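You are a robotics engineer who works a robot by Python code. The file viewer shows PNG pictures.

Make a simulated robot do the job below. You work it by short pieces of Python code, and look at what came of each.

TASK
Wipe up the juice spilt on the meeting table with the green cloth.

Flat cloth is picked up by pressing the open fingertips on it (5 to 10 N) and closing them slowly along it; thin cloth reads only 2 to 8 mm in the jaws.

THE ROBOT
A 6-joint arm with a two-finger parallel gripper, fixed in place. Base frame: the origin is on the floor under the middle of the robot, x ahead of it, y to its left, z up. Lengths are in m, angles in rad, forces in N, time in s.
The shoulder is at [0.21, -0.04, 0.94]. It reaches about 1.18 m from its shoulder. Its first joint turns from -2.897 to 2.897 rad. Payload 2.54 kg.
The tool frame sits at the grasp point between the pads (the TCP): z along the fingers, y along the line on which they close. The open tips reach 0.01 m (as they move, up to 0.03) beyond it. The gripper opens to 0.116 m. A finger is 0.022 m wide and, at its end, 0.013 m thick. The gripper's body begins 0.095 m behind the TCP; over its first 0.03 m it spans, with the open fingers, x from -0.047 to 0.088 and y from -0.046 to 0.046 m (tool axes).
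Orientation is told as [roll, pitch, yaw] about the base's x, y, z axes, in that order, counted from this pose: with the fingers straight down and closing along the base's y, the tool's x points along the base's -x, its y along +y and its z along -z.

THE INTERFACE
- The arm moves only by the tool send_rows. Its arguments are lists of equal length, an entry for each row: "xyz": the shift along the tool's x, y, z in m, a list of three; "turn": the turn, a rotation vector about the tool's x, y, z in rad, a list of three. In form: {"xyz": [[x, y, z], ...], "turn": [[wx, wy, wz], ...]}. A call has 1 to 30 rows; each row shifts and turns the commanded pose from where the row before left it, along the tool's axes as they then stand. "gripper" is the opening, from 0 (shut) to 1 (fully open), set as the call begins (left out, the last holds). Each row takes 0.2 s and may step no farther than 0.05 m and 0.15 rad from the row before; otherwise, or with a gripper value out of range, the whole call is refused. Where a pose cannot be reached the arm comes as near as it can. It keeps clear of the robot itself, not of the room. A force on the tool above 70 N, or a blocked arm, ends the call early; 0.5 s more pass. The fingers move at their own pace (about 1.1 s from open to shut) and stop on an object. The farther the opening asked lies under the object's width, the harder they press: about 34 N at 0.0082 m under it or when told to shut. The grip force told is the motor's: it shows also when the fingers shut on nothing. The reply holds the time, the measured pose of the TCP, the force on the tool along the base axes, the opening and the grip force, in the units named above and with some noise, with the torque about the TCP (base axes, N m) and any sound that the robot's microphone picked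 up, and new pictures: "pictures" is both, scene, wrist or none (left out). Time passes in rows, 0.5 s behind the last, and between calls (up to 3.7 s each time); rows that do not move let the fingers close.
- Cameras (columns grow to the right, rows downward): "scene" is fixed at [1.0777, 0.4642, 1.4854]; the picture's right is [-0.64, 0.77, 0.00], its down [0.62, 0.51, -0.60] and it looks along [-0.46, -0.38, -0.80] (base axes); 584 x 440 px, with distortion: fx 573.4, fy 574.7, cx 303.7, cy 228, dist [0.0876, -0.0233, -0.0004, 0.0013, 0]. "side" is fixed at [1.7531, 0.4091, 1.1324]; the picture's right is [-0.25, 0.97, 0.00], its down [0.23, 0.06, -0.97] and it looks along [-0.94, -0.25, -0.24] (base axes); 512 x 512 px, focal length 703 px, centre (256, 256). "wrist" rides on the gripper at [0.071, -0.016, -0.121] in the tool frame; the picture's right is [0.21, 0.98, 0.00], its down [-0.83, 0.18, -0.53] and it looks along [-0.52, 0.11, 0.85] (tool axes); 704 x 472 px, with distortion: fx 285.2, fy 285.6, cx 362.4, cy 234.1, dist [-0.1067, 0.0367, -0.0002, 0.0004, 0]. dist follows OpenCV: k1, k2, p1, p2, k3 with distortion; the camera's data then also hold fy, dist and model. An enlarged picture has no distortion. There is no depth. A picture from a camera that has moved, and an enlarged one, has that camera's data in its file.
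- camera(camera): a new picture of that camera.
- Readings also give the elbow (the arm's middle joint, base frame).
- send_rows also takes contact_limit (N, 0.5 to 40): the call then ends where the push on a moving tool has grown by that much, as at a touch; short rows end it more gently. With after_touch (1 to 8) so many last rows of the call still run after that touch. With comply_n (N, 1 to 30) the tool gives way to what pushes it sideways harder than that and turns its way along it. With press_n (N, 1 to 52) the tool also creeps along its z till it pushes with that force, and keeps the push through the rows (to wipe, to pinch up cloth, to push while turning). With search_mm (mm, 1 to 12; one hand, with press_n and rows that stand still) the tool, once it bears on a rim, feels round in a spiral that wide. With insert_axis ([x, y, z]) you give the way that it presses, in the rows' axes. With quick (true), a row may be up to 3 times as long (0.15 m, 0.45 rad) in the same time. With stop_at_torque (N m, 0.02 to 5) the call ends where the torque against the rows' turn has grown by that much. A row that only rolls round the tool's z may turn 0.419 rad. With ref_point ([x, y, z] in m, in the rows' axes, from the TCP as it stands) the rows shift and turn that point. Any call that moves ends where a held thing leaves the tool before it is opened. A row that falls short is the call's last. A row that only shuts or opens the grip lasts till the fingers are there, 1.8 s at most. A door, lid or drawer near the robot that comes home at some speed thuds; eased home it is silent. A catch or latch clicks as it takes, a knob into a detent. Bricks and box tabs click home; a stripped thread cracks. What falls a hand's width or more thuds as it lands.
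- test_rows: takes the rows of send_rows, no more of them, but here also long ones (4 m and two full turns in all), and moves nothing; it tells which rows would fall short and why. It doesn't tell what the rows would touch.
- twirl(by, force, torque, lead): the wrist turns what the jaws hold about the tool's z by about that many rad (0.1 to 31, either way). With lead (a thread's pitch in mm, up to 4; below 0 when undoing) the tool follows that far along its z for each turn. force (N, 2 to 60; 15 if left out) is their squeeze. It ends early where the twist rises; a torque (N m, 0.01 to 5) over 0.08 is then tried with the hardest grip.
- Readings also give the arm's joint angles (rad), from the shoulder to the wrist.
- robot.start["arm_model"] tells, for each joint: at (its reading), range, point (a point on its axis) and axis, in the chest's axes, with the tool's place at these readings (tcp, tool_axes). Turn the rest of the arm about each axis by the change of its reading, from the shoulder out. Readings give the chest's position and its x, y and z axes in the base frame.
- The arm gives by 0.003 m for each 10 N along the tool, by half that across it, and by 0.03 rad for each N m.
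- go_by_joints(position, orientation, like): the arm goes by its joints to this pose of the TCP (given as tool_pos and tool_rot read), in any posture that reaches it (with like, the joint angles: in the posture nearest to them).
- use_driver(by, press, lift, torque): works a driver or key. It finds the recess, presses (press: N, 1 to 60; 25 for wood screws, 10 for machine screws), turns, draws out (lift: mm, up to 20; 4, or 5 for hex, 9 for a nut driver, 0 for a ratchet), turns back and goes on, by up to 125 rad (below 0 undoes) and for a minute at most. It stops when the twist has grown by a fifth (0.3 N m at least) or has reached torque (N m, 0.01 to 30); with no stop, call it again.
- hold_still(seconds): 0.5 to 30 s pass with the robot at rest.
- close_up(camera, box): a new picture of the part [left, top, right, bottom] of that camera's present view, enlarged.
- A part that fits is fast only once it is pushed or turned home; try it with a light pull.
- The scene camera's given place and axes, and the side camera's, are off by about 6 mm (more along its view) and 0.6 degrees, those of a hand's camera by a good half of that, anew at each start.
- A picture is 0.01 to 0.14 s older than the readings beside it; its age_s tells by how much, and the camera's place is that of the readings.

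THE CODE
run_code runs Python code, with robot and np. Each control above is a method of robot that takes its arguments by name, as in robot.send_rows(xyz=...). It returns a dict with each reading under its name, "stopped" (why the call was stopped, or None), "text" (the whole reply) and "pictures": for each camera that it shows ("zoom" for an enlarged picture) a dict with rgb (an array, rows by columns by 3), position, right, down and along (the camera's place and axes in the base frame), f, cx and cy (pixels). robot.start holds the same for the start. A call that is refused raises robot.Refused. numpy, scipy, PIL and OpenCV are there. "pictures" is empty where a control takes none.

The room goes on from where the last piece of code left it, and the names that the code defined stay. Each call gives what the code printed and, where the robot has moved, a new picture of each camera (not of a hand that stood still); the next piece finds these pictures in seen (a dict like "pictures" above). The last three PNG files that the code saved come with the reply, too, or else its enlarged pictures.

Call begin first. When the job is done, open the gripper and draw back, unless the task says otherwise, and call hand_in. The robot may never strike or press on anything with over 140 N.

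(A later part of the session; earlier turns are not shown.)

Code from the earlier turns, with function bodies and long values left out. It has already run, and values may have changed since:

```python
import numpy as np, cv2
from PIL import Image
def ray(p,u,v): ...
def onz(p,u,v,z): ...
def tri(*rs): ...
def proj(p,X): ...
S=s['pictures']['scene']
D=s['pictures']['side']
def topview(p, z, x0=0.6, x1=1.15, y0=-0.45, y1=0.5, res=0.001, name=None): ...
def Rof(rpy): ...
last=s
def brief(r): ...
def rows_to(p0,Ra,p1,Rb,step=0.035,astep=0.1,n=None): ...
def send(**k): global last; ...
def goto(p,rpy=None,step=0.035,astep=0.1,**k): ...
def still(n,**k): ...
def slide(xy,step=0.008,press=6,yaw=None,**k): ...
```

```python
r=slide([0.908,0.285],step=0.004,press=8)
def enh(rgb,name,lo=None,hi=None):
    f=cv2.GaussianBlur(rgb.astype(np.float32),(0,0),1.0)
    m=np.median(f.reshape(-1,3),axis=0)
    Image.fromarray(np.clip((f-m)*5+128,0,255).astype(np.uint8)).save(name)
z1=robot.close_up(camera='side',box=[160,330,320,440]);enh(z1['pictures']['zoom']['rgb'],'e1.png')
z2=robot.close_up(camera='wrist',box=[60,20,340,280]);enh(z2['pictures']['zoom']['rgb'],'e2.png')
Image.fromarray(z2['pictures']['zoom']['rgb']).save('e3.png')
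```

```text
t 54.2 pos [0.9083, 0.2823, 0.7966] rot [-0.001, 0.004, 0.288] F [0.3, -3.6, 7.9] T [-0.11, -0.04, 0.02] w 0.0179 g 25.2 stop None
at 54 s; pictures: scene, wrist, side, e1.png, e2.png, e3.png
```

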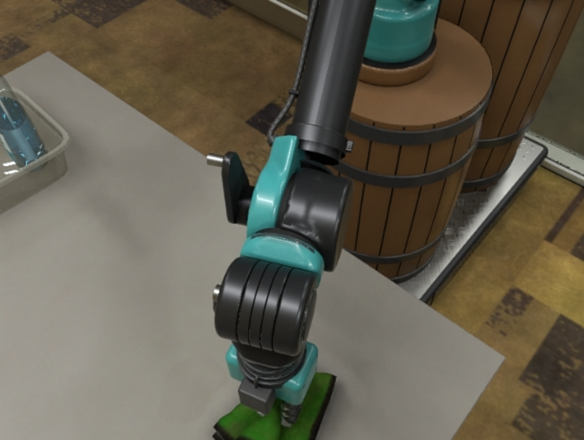

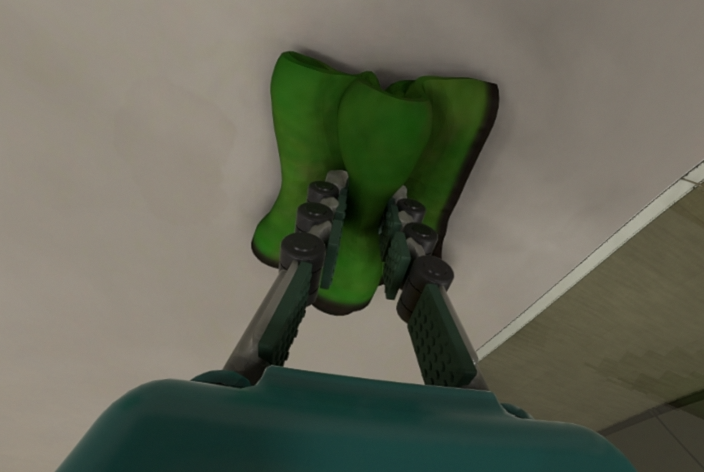

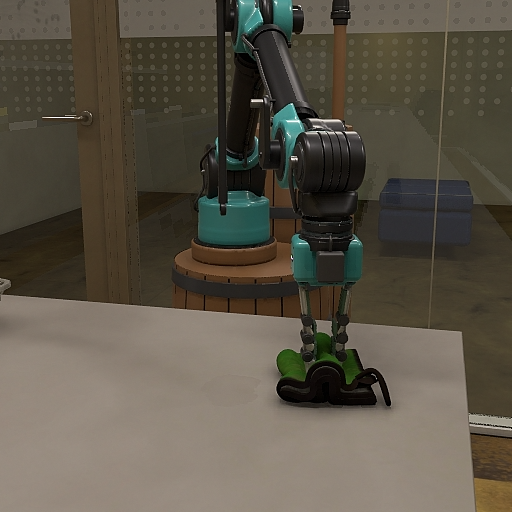

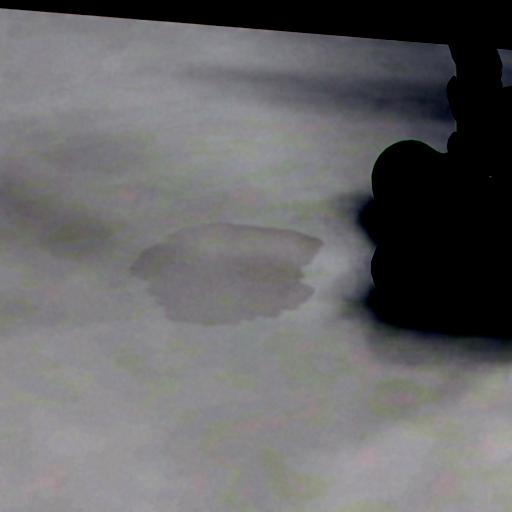

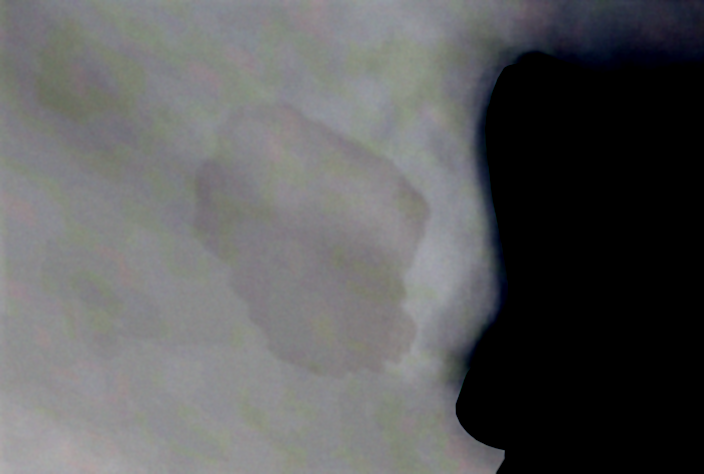

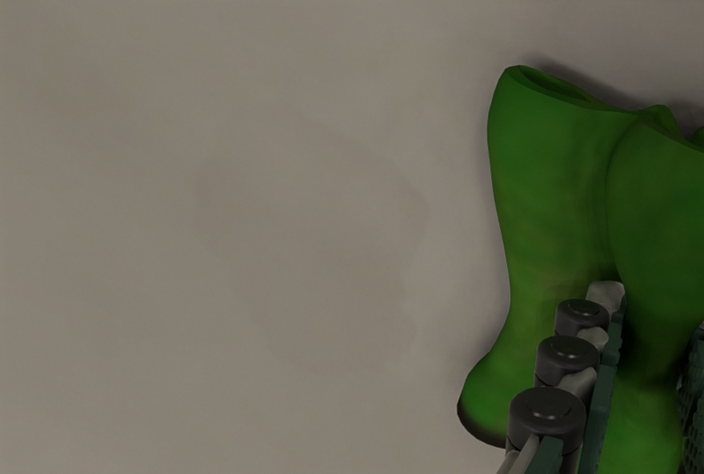

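```python
Z=z2['pictures']['zoom']
print([onz(Z,u,v,0.745)[:2] for u,v in [(280,103),(428,210),(410,345),(320,375),(197,220)]])
c=np.array([0.947,0.170]);ey=np.array([-np.sin(0.288),np.cos(0.288)]);ex=np.array([np.cos(0.288),np.sin(0.288)])
def P(a,b): return c+a*ex+b*ey
r=slide(P(0,-0.07),step=0.007,press=11,pictures='none')
r=slide(P(-0.028,-0.07),step=0.007,press=11,pictures='none')
r=slide(P(-0.028,0.07),step=0.005,press=11,pictures='none')
r=slide(P(0.028,0.07),step=0.007,press=11,pictures='none')
r=slide(P(0.028,-0.07),step=0.005,press=11,pictures='none')
r=slide(P(0.0,-0.07),step=0.007,press=11,pictures='none')
r=slide(P(0.0,0.12),step=0.007,press=11,pictures='none')
z1=robot.close_up(camera='side',box=[160,330,320,440]);enh(z1['pictures']['zoom']['rgb'],'e1.png')
z2=robot.close_up(camera='wrist',box=[60,20,340,280]);enh(z2['pictures']['zoom']['rgb'],'e2.png')
```

```text
[array([0.9025, 0.1495]), array([0.9116, 0.1974]), array([0.9657, 0.205 ]), array([0.9973, 0.1762]), array([0.9532, 0.1291])]
t 60.1 pos [0.9665, 0.1047, 0.7942] rot [0.007, -0.001, 0.293] F [-1.0, 3.8, 10.5] T [0.16, 0.02, 0.02] w 0.0179 g 25.3 stop None
t 61.5 pos [0.9423, 0.0943, 0.7946] rot [0.001, -0.007, 0.292] F [3.1, 2.7, 11.2] T [0.09, -0.12, 0.01] w 0.0185 g 25.0 stop None
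t 67.7 pos [0.8997, 0.2287, 0.7935] rot [-0.003, 0.001, 0.29] F [0.4, -3.6, 9.6] T [-0.1, 0.03, 0.0] w 0.0182 g 25.0 stop None
t 69.9 pos [0.9539, 0.2471, 0.794] rot [0.003, 0.004, 0.292] F [-3.7, -0.8, 10.3] T [0.0, 0.13, 0.03] w 0.0182 g 25.3 stop None
t 76.1 pos [0.9937, 0.1132, 0.7932] rot [0.006, 0.0, 0.291] F [-0.9, 3.7, 9.9] T [0.2, 0.01, 0.0] w 0.0182 g 25.0 stop None
t 77.5 pos [0.9681, 0.1016, 0.7933] rot [0.004, -0.009, 0.29] F [2.8, 1.4, 10.8] T [0.09, -0.09, 0.0] w 0.0182 g 25.2 stop None
t 83.4 pos [0.9137, 0.2804, 0.7937] rot [-0.006, -0.001, 0.291] F [1.2, -3.4, 10.4] T [-0.11, -0.01, 0.03] w 0.0182 g 25.2 stop None
at 83 s; pictures: scene, wrist, side, e1.png, e2.png
```

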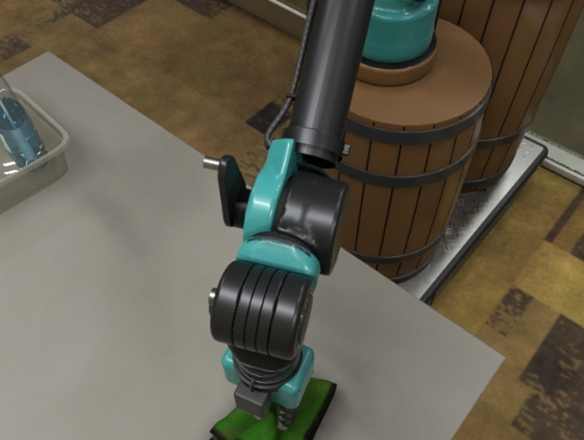

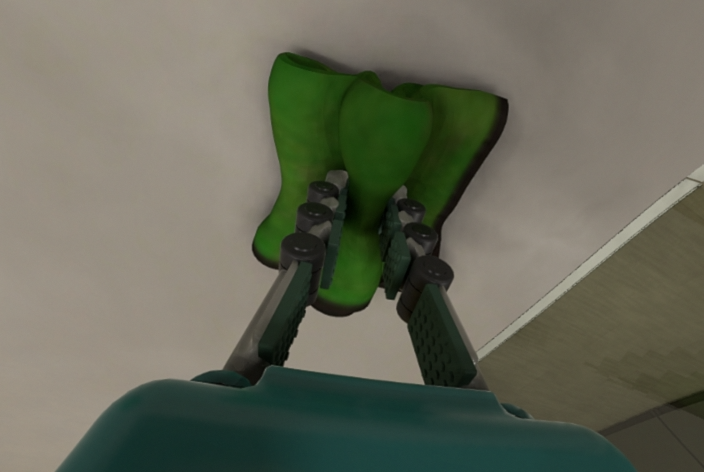

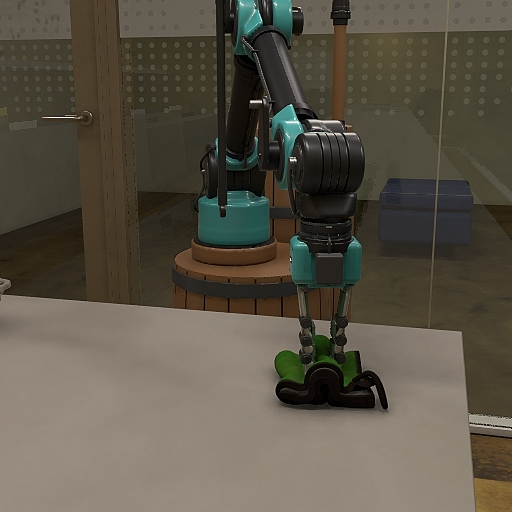

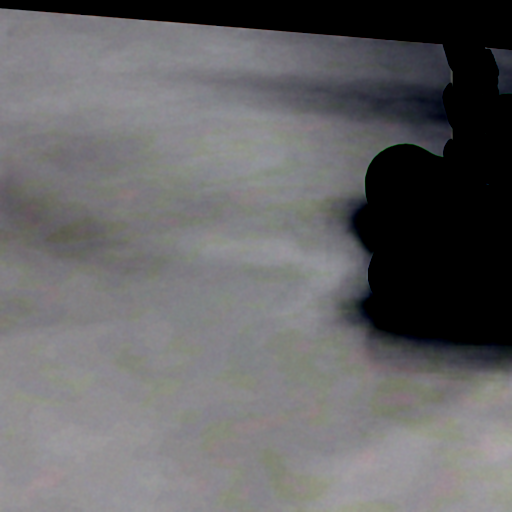

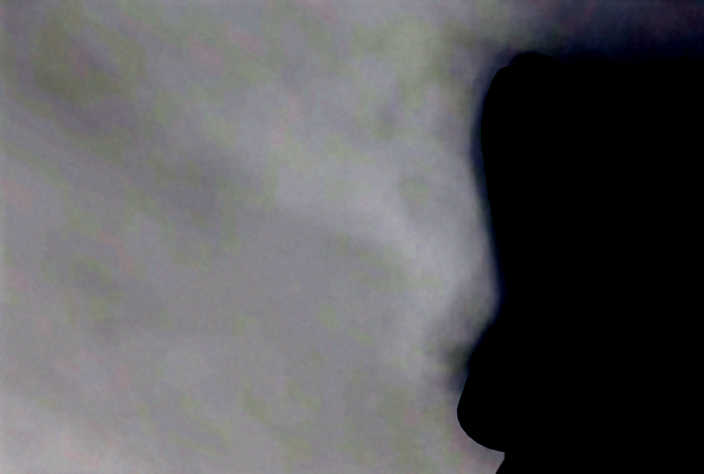

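```python
r=slide(P(0,-0.07),step=0.007,press=10,pictures='none')
p=last['tool_pos']
r=goto([p[0],p[1],0.812],[0,0,0.29],step=0.005,pictures='none')
r=goto([0.908,-0.011,0.812],[0,0,0.29],step=0.008,pictures='none')
r=goto([0.908,-0.011,0.795],[0,0,0.29],step=0.003,contact_limit=6)
z1=robot.close_up(camera='side',box=[20,260,280,420])
```

```text
t 89.2 pos [0.9672, 0.1056, 0.7941] rot [0.008, 0.0, 0.29] F [-2.0, 3.2, 10.3] T [0.14, 0.01, 0.06] w 0.0182 g 25.0 stop None
t 90.3 pos [0.9667, 0.103, 0.8082] rot [-0.001, -0.001, 0.291] F [-0.6, 0.2, 0.6] T [0.05, 0.03, 0.0] w 0.0183 g 25.4 stop None
t 94.0 pos [0.9085, -0.0077, 0.8126] rot [0.001, -0.002, 0.289] F [0.3, 0.0, -0.6] T [0.05, -0.01, 0.02] w 0.0183 g 25.4 stop None
t 95.5 pos [0.9091, -0.0131, 0.797] rot [-0.006, 0.002, 0.29] F [0.9, 0.0, 5.9] T [0.08, -0.04, -0.04] w 0.0183 g 24.9 stop None
at 96 s; pictures: scene, wrist, side, 060_zoom.png
```

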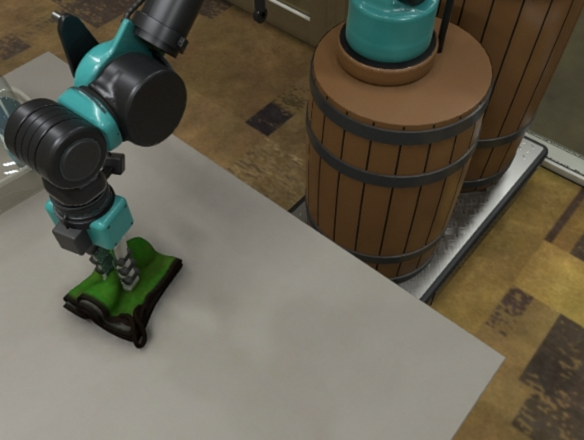

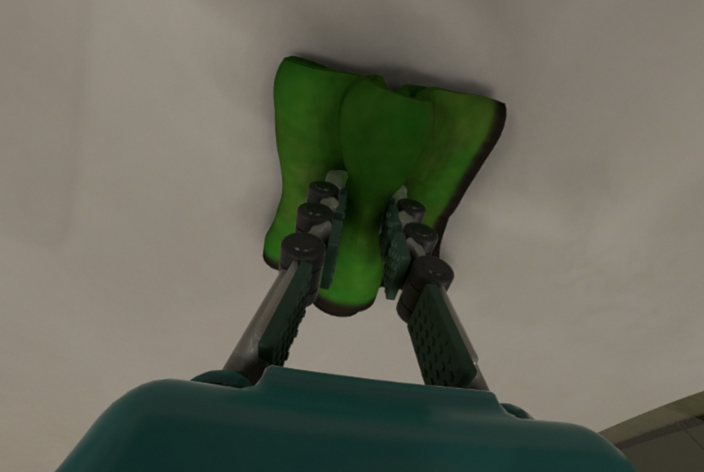

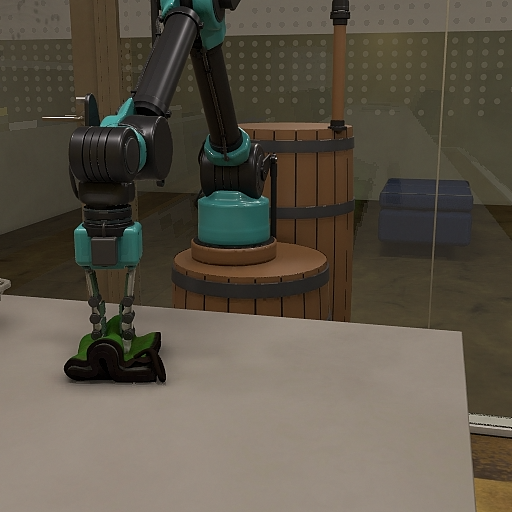

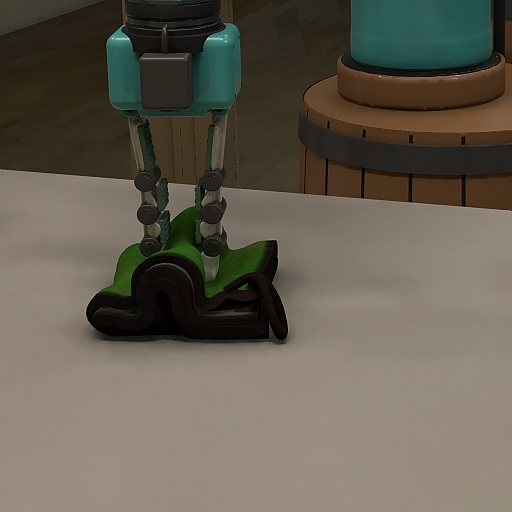

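```python
z1=robot.close_up(camera='side',box=[150,320,420,460]);enh(z1['pictures']['zoom']['rgb'],'e1.png')
z2=robot.close_up(camera='scene',box=[110,280,370,440]);enh(z2['pictures']['zoom']['rgb'],'e2.png')
z3=robot.close_up(camera='wrist',box=[430,170,700,420]);enh(z3['pictures']['zoom']['rgb'],'e3.png')
```

```text
at 96 s; pictures: e1.png, e2.png, e3.png
```

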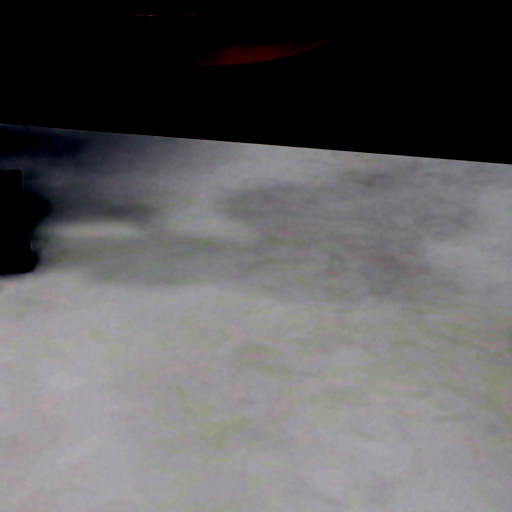

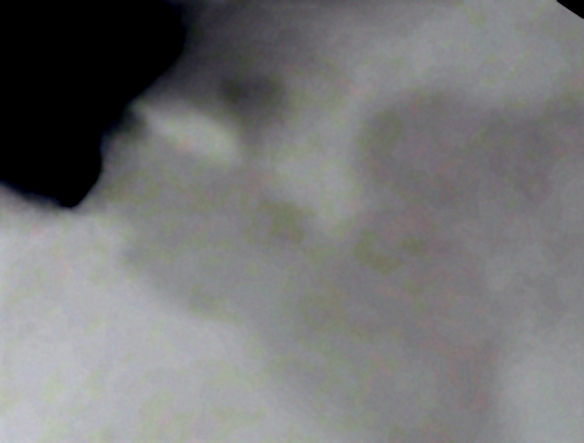

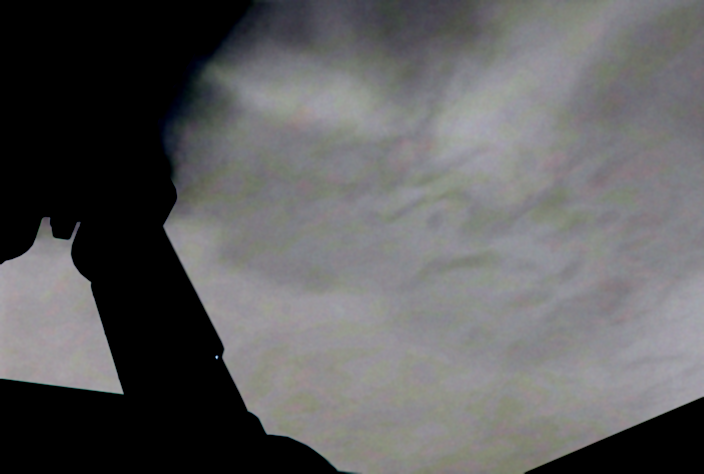

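```python
for g in [0.25,0.35,0.45,0.55,0.65,0.72]:
    r=still(4,press_n=4,gripper=g,pictures='none')
p=last['tool_pos']
r=goto([p[0],p[1],0.86],[0,0,0.29],step=0.008)
r=goto([0.88,0.0,0.93],[0,0,0.3],step=0.02,gripper=1.0)
```

```text
t 97.1 pos [0.9082, -0.0119, 0.7964] rot [-0.007, 0.006, 0.29] F [-0.1, -0.8, 3.9] T [0.05, 0.0, -0.01] w 0.0275 g 2.6 stop None
t 98.4 pos [0.9082, -0.0132, 0.7958] rot [-0.004, 0.001, 0.288] F [-0.3, -0.5, 3.1] T [-0.05, -0.03, 0.0] w 0.0401 g 0.1 stop None
t 101.0 pos [0.9077, -0.0121, 0.7939] rot [-0.012, 0.005, 0.29] F [-0.6, 0.9, 3.8] T [-0.03, -0.02, -0.02] w 0.0522 g 0.0 stop None
t 107.9 pos [0.9081, -0.0124, 0.7937] rot [-0.006, 0.002, 0.29] F [0.1, -0.7, 2.3] T [-0.02, -0.02, 0.0] w 0.063 g 0.9 stop None
t 109.3 pos [0.9086, -0.0126, 0.793] rot [-0.008, 0.004, 0.29] F [-0.3, 0.2, 1.1] T [-0.02, 0.0, -0.06] w 0.075 g 0.0 stop None
t 111.0 pos [0.9088, -0.012, 0.7891] rot [-0.008, 0.004, 0.29] F [0.4, -0.1, 2.3] T [-0.02, -0.03, 0.0] w 0.0831 g 0.9 stop None
t 113.2 pos [0.9075, -0.0123, 0.8616] rot [-0.004, 0.001, 0.289] F [-0.2, 0.2, 0.1] T [0.02, 0.02, -0.01] w 0.0831 g 0.0 stop None
t 114.5 pos [0.8801, 0.0014, 0.9289] rot [0.002, -0.002, 0.298] F [0.2, 0.3, 0.2] T [0.02, -0.01, -0.01] w 0.1159 g 0.0 stop None
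at 114 s; pictures: scene, wrist, side
```

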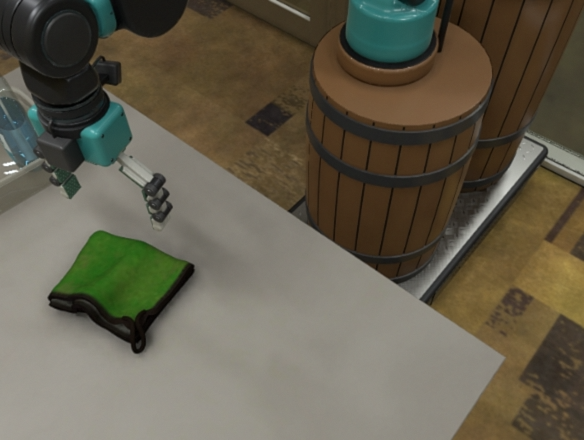

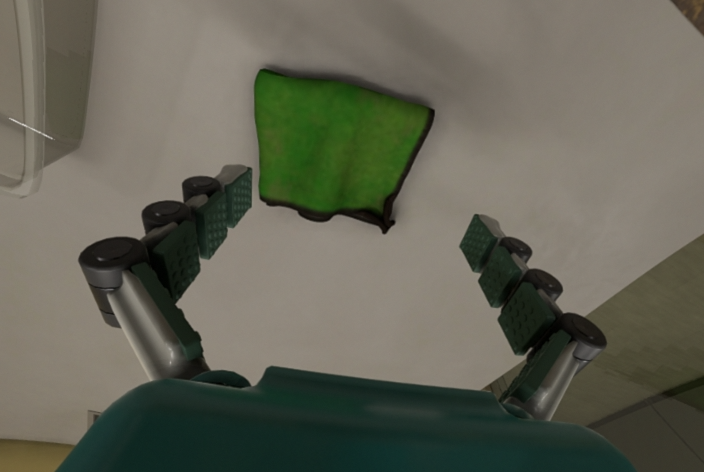

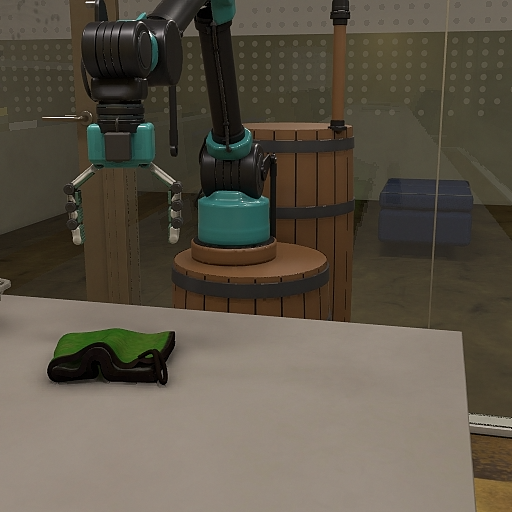

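```python
r=goto([0.85,0.05,1.10],[0,-0.35,0.0],step=0.03,pictures='wrist')
Image.fromarray(r['pictures']['wrist']['rgb']).save('o1.png')
r=goto([0.45,0.34,0.96],[0,0,0],step=0.03)
for nm,P0 in [('scene',S),('side',D)]:
    n=robot.camera(camera=nm)['pictures'][nm]['rgb'].astype(np.float32);o=P0['rgb'].astype(np.float32)
    n*=np.median(o)/np.median(n)
    d=cv2.GaussianBlur(n-o,(0,0),1.0)
    Image.fromarray(np.clip(128+d*8,0,255).astype(np.uint8)).save('d_%s.png'%nm)
```

```text
t 116.3 pos [0.8513, 0.0473, 1.1001] rot [0.004, -0.353, 0.001] F [-0.5, -1.0, -0.6] T [0.01, -0.03, 0.01] w 0.1159 g 0.1 stop None
t 120.9 pos [0.4477, 0.3399, 0.9619] rot [0.0, -0.004, 0.0] F [0.8, 0.5, -0.4] T [0.01, -0.01, -0.03] w 0.1159 g 0.1 stop None
at 121 s; pictures: scene, wrist, side, o1.png, d_scene.png, d_side.png
```

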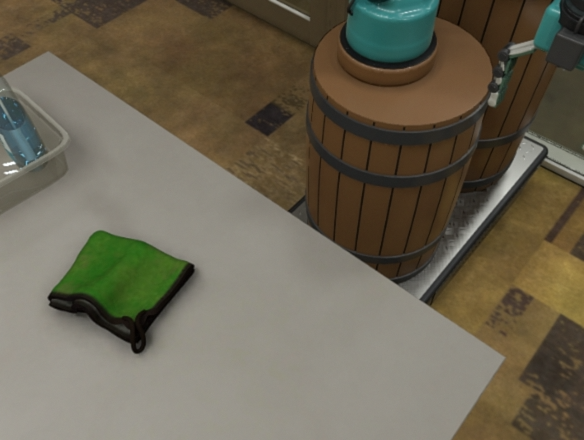

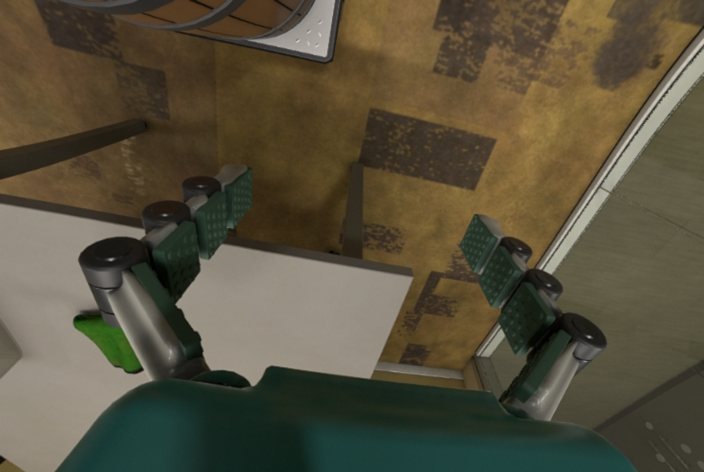

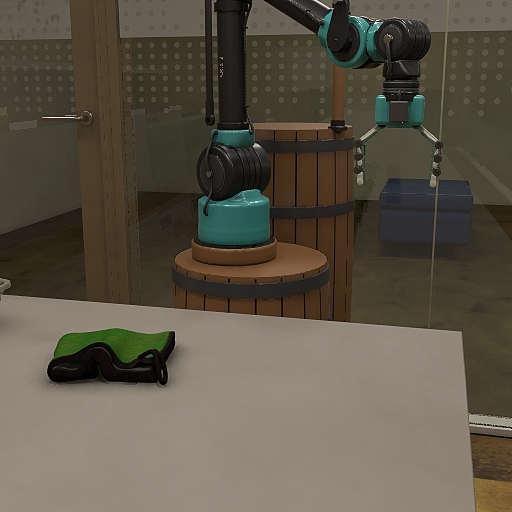

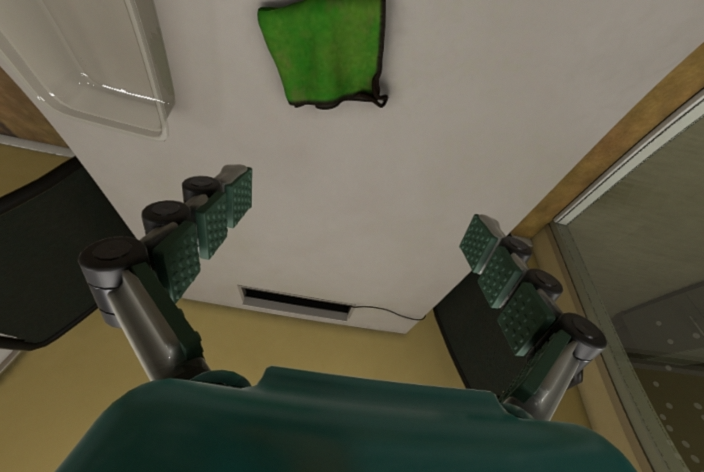

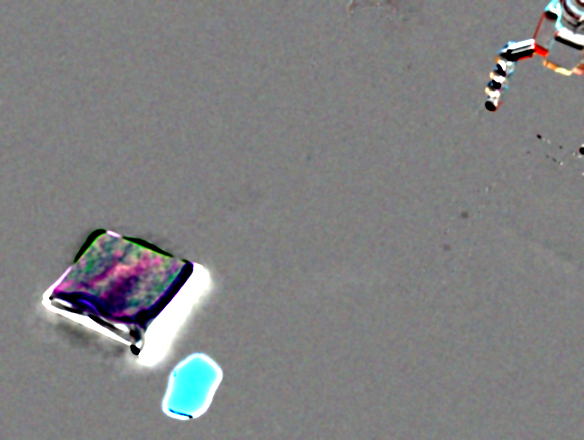

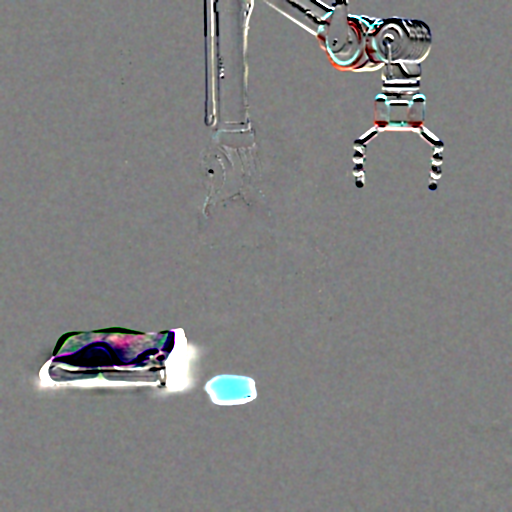

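```python
z1=robot.close_up(camera='side',box=[170,340,310,440]);enh(z1['pictures']['zoom']['rgb'],'e1.png')
z2=robot.close_up(camera='scene',box=[140,340,260,435]);enh(z2['pictures']['zoom']['rgb'],'e2.png')
```

```text
at 121 s; pictures: e1.png, e2.png
```

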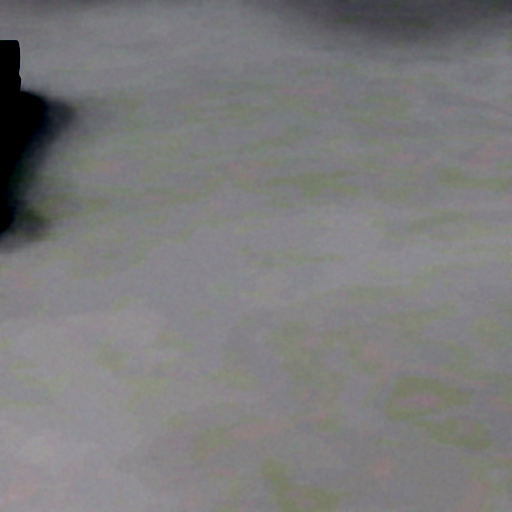

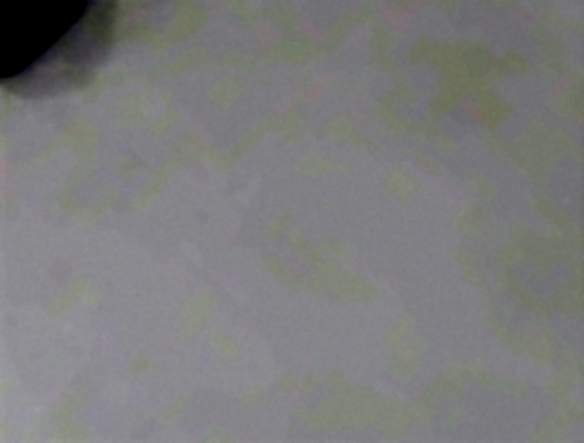

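Request:
hand_in()

```text
Handed in.
```

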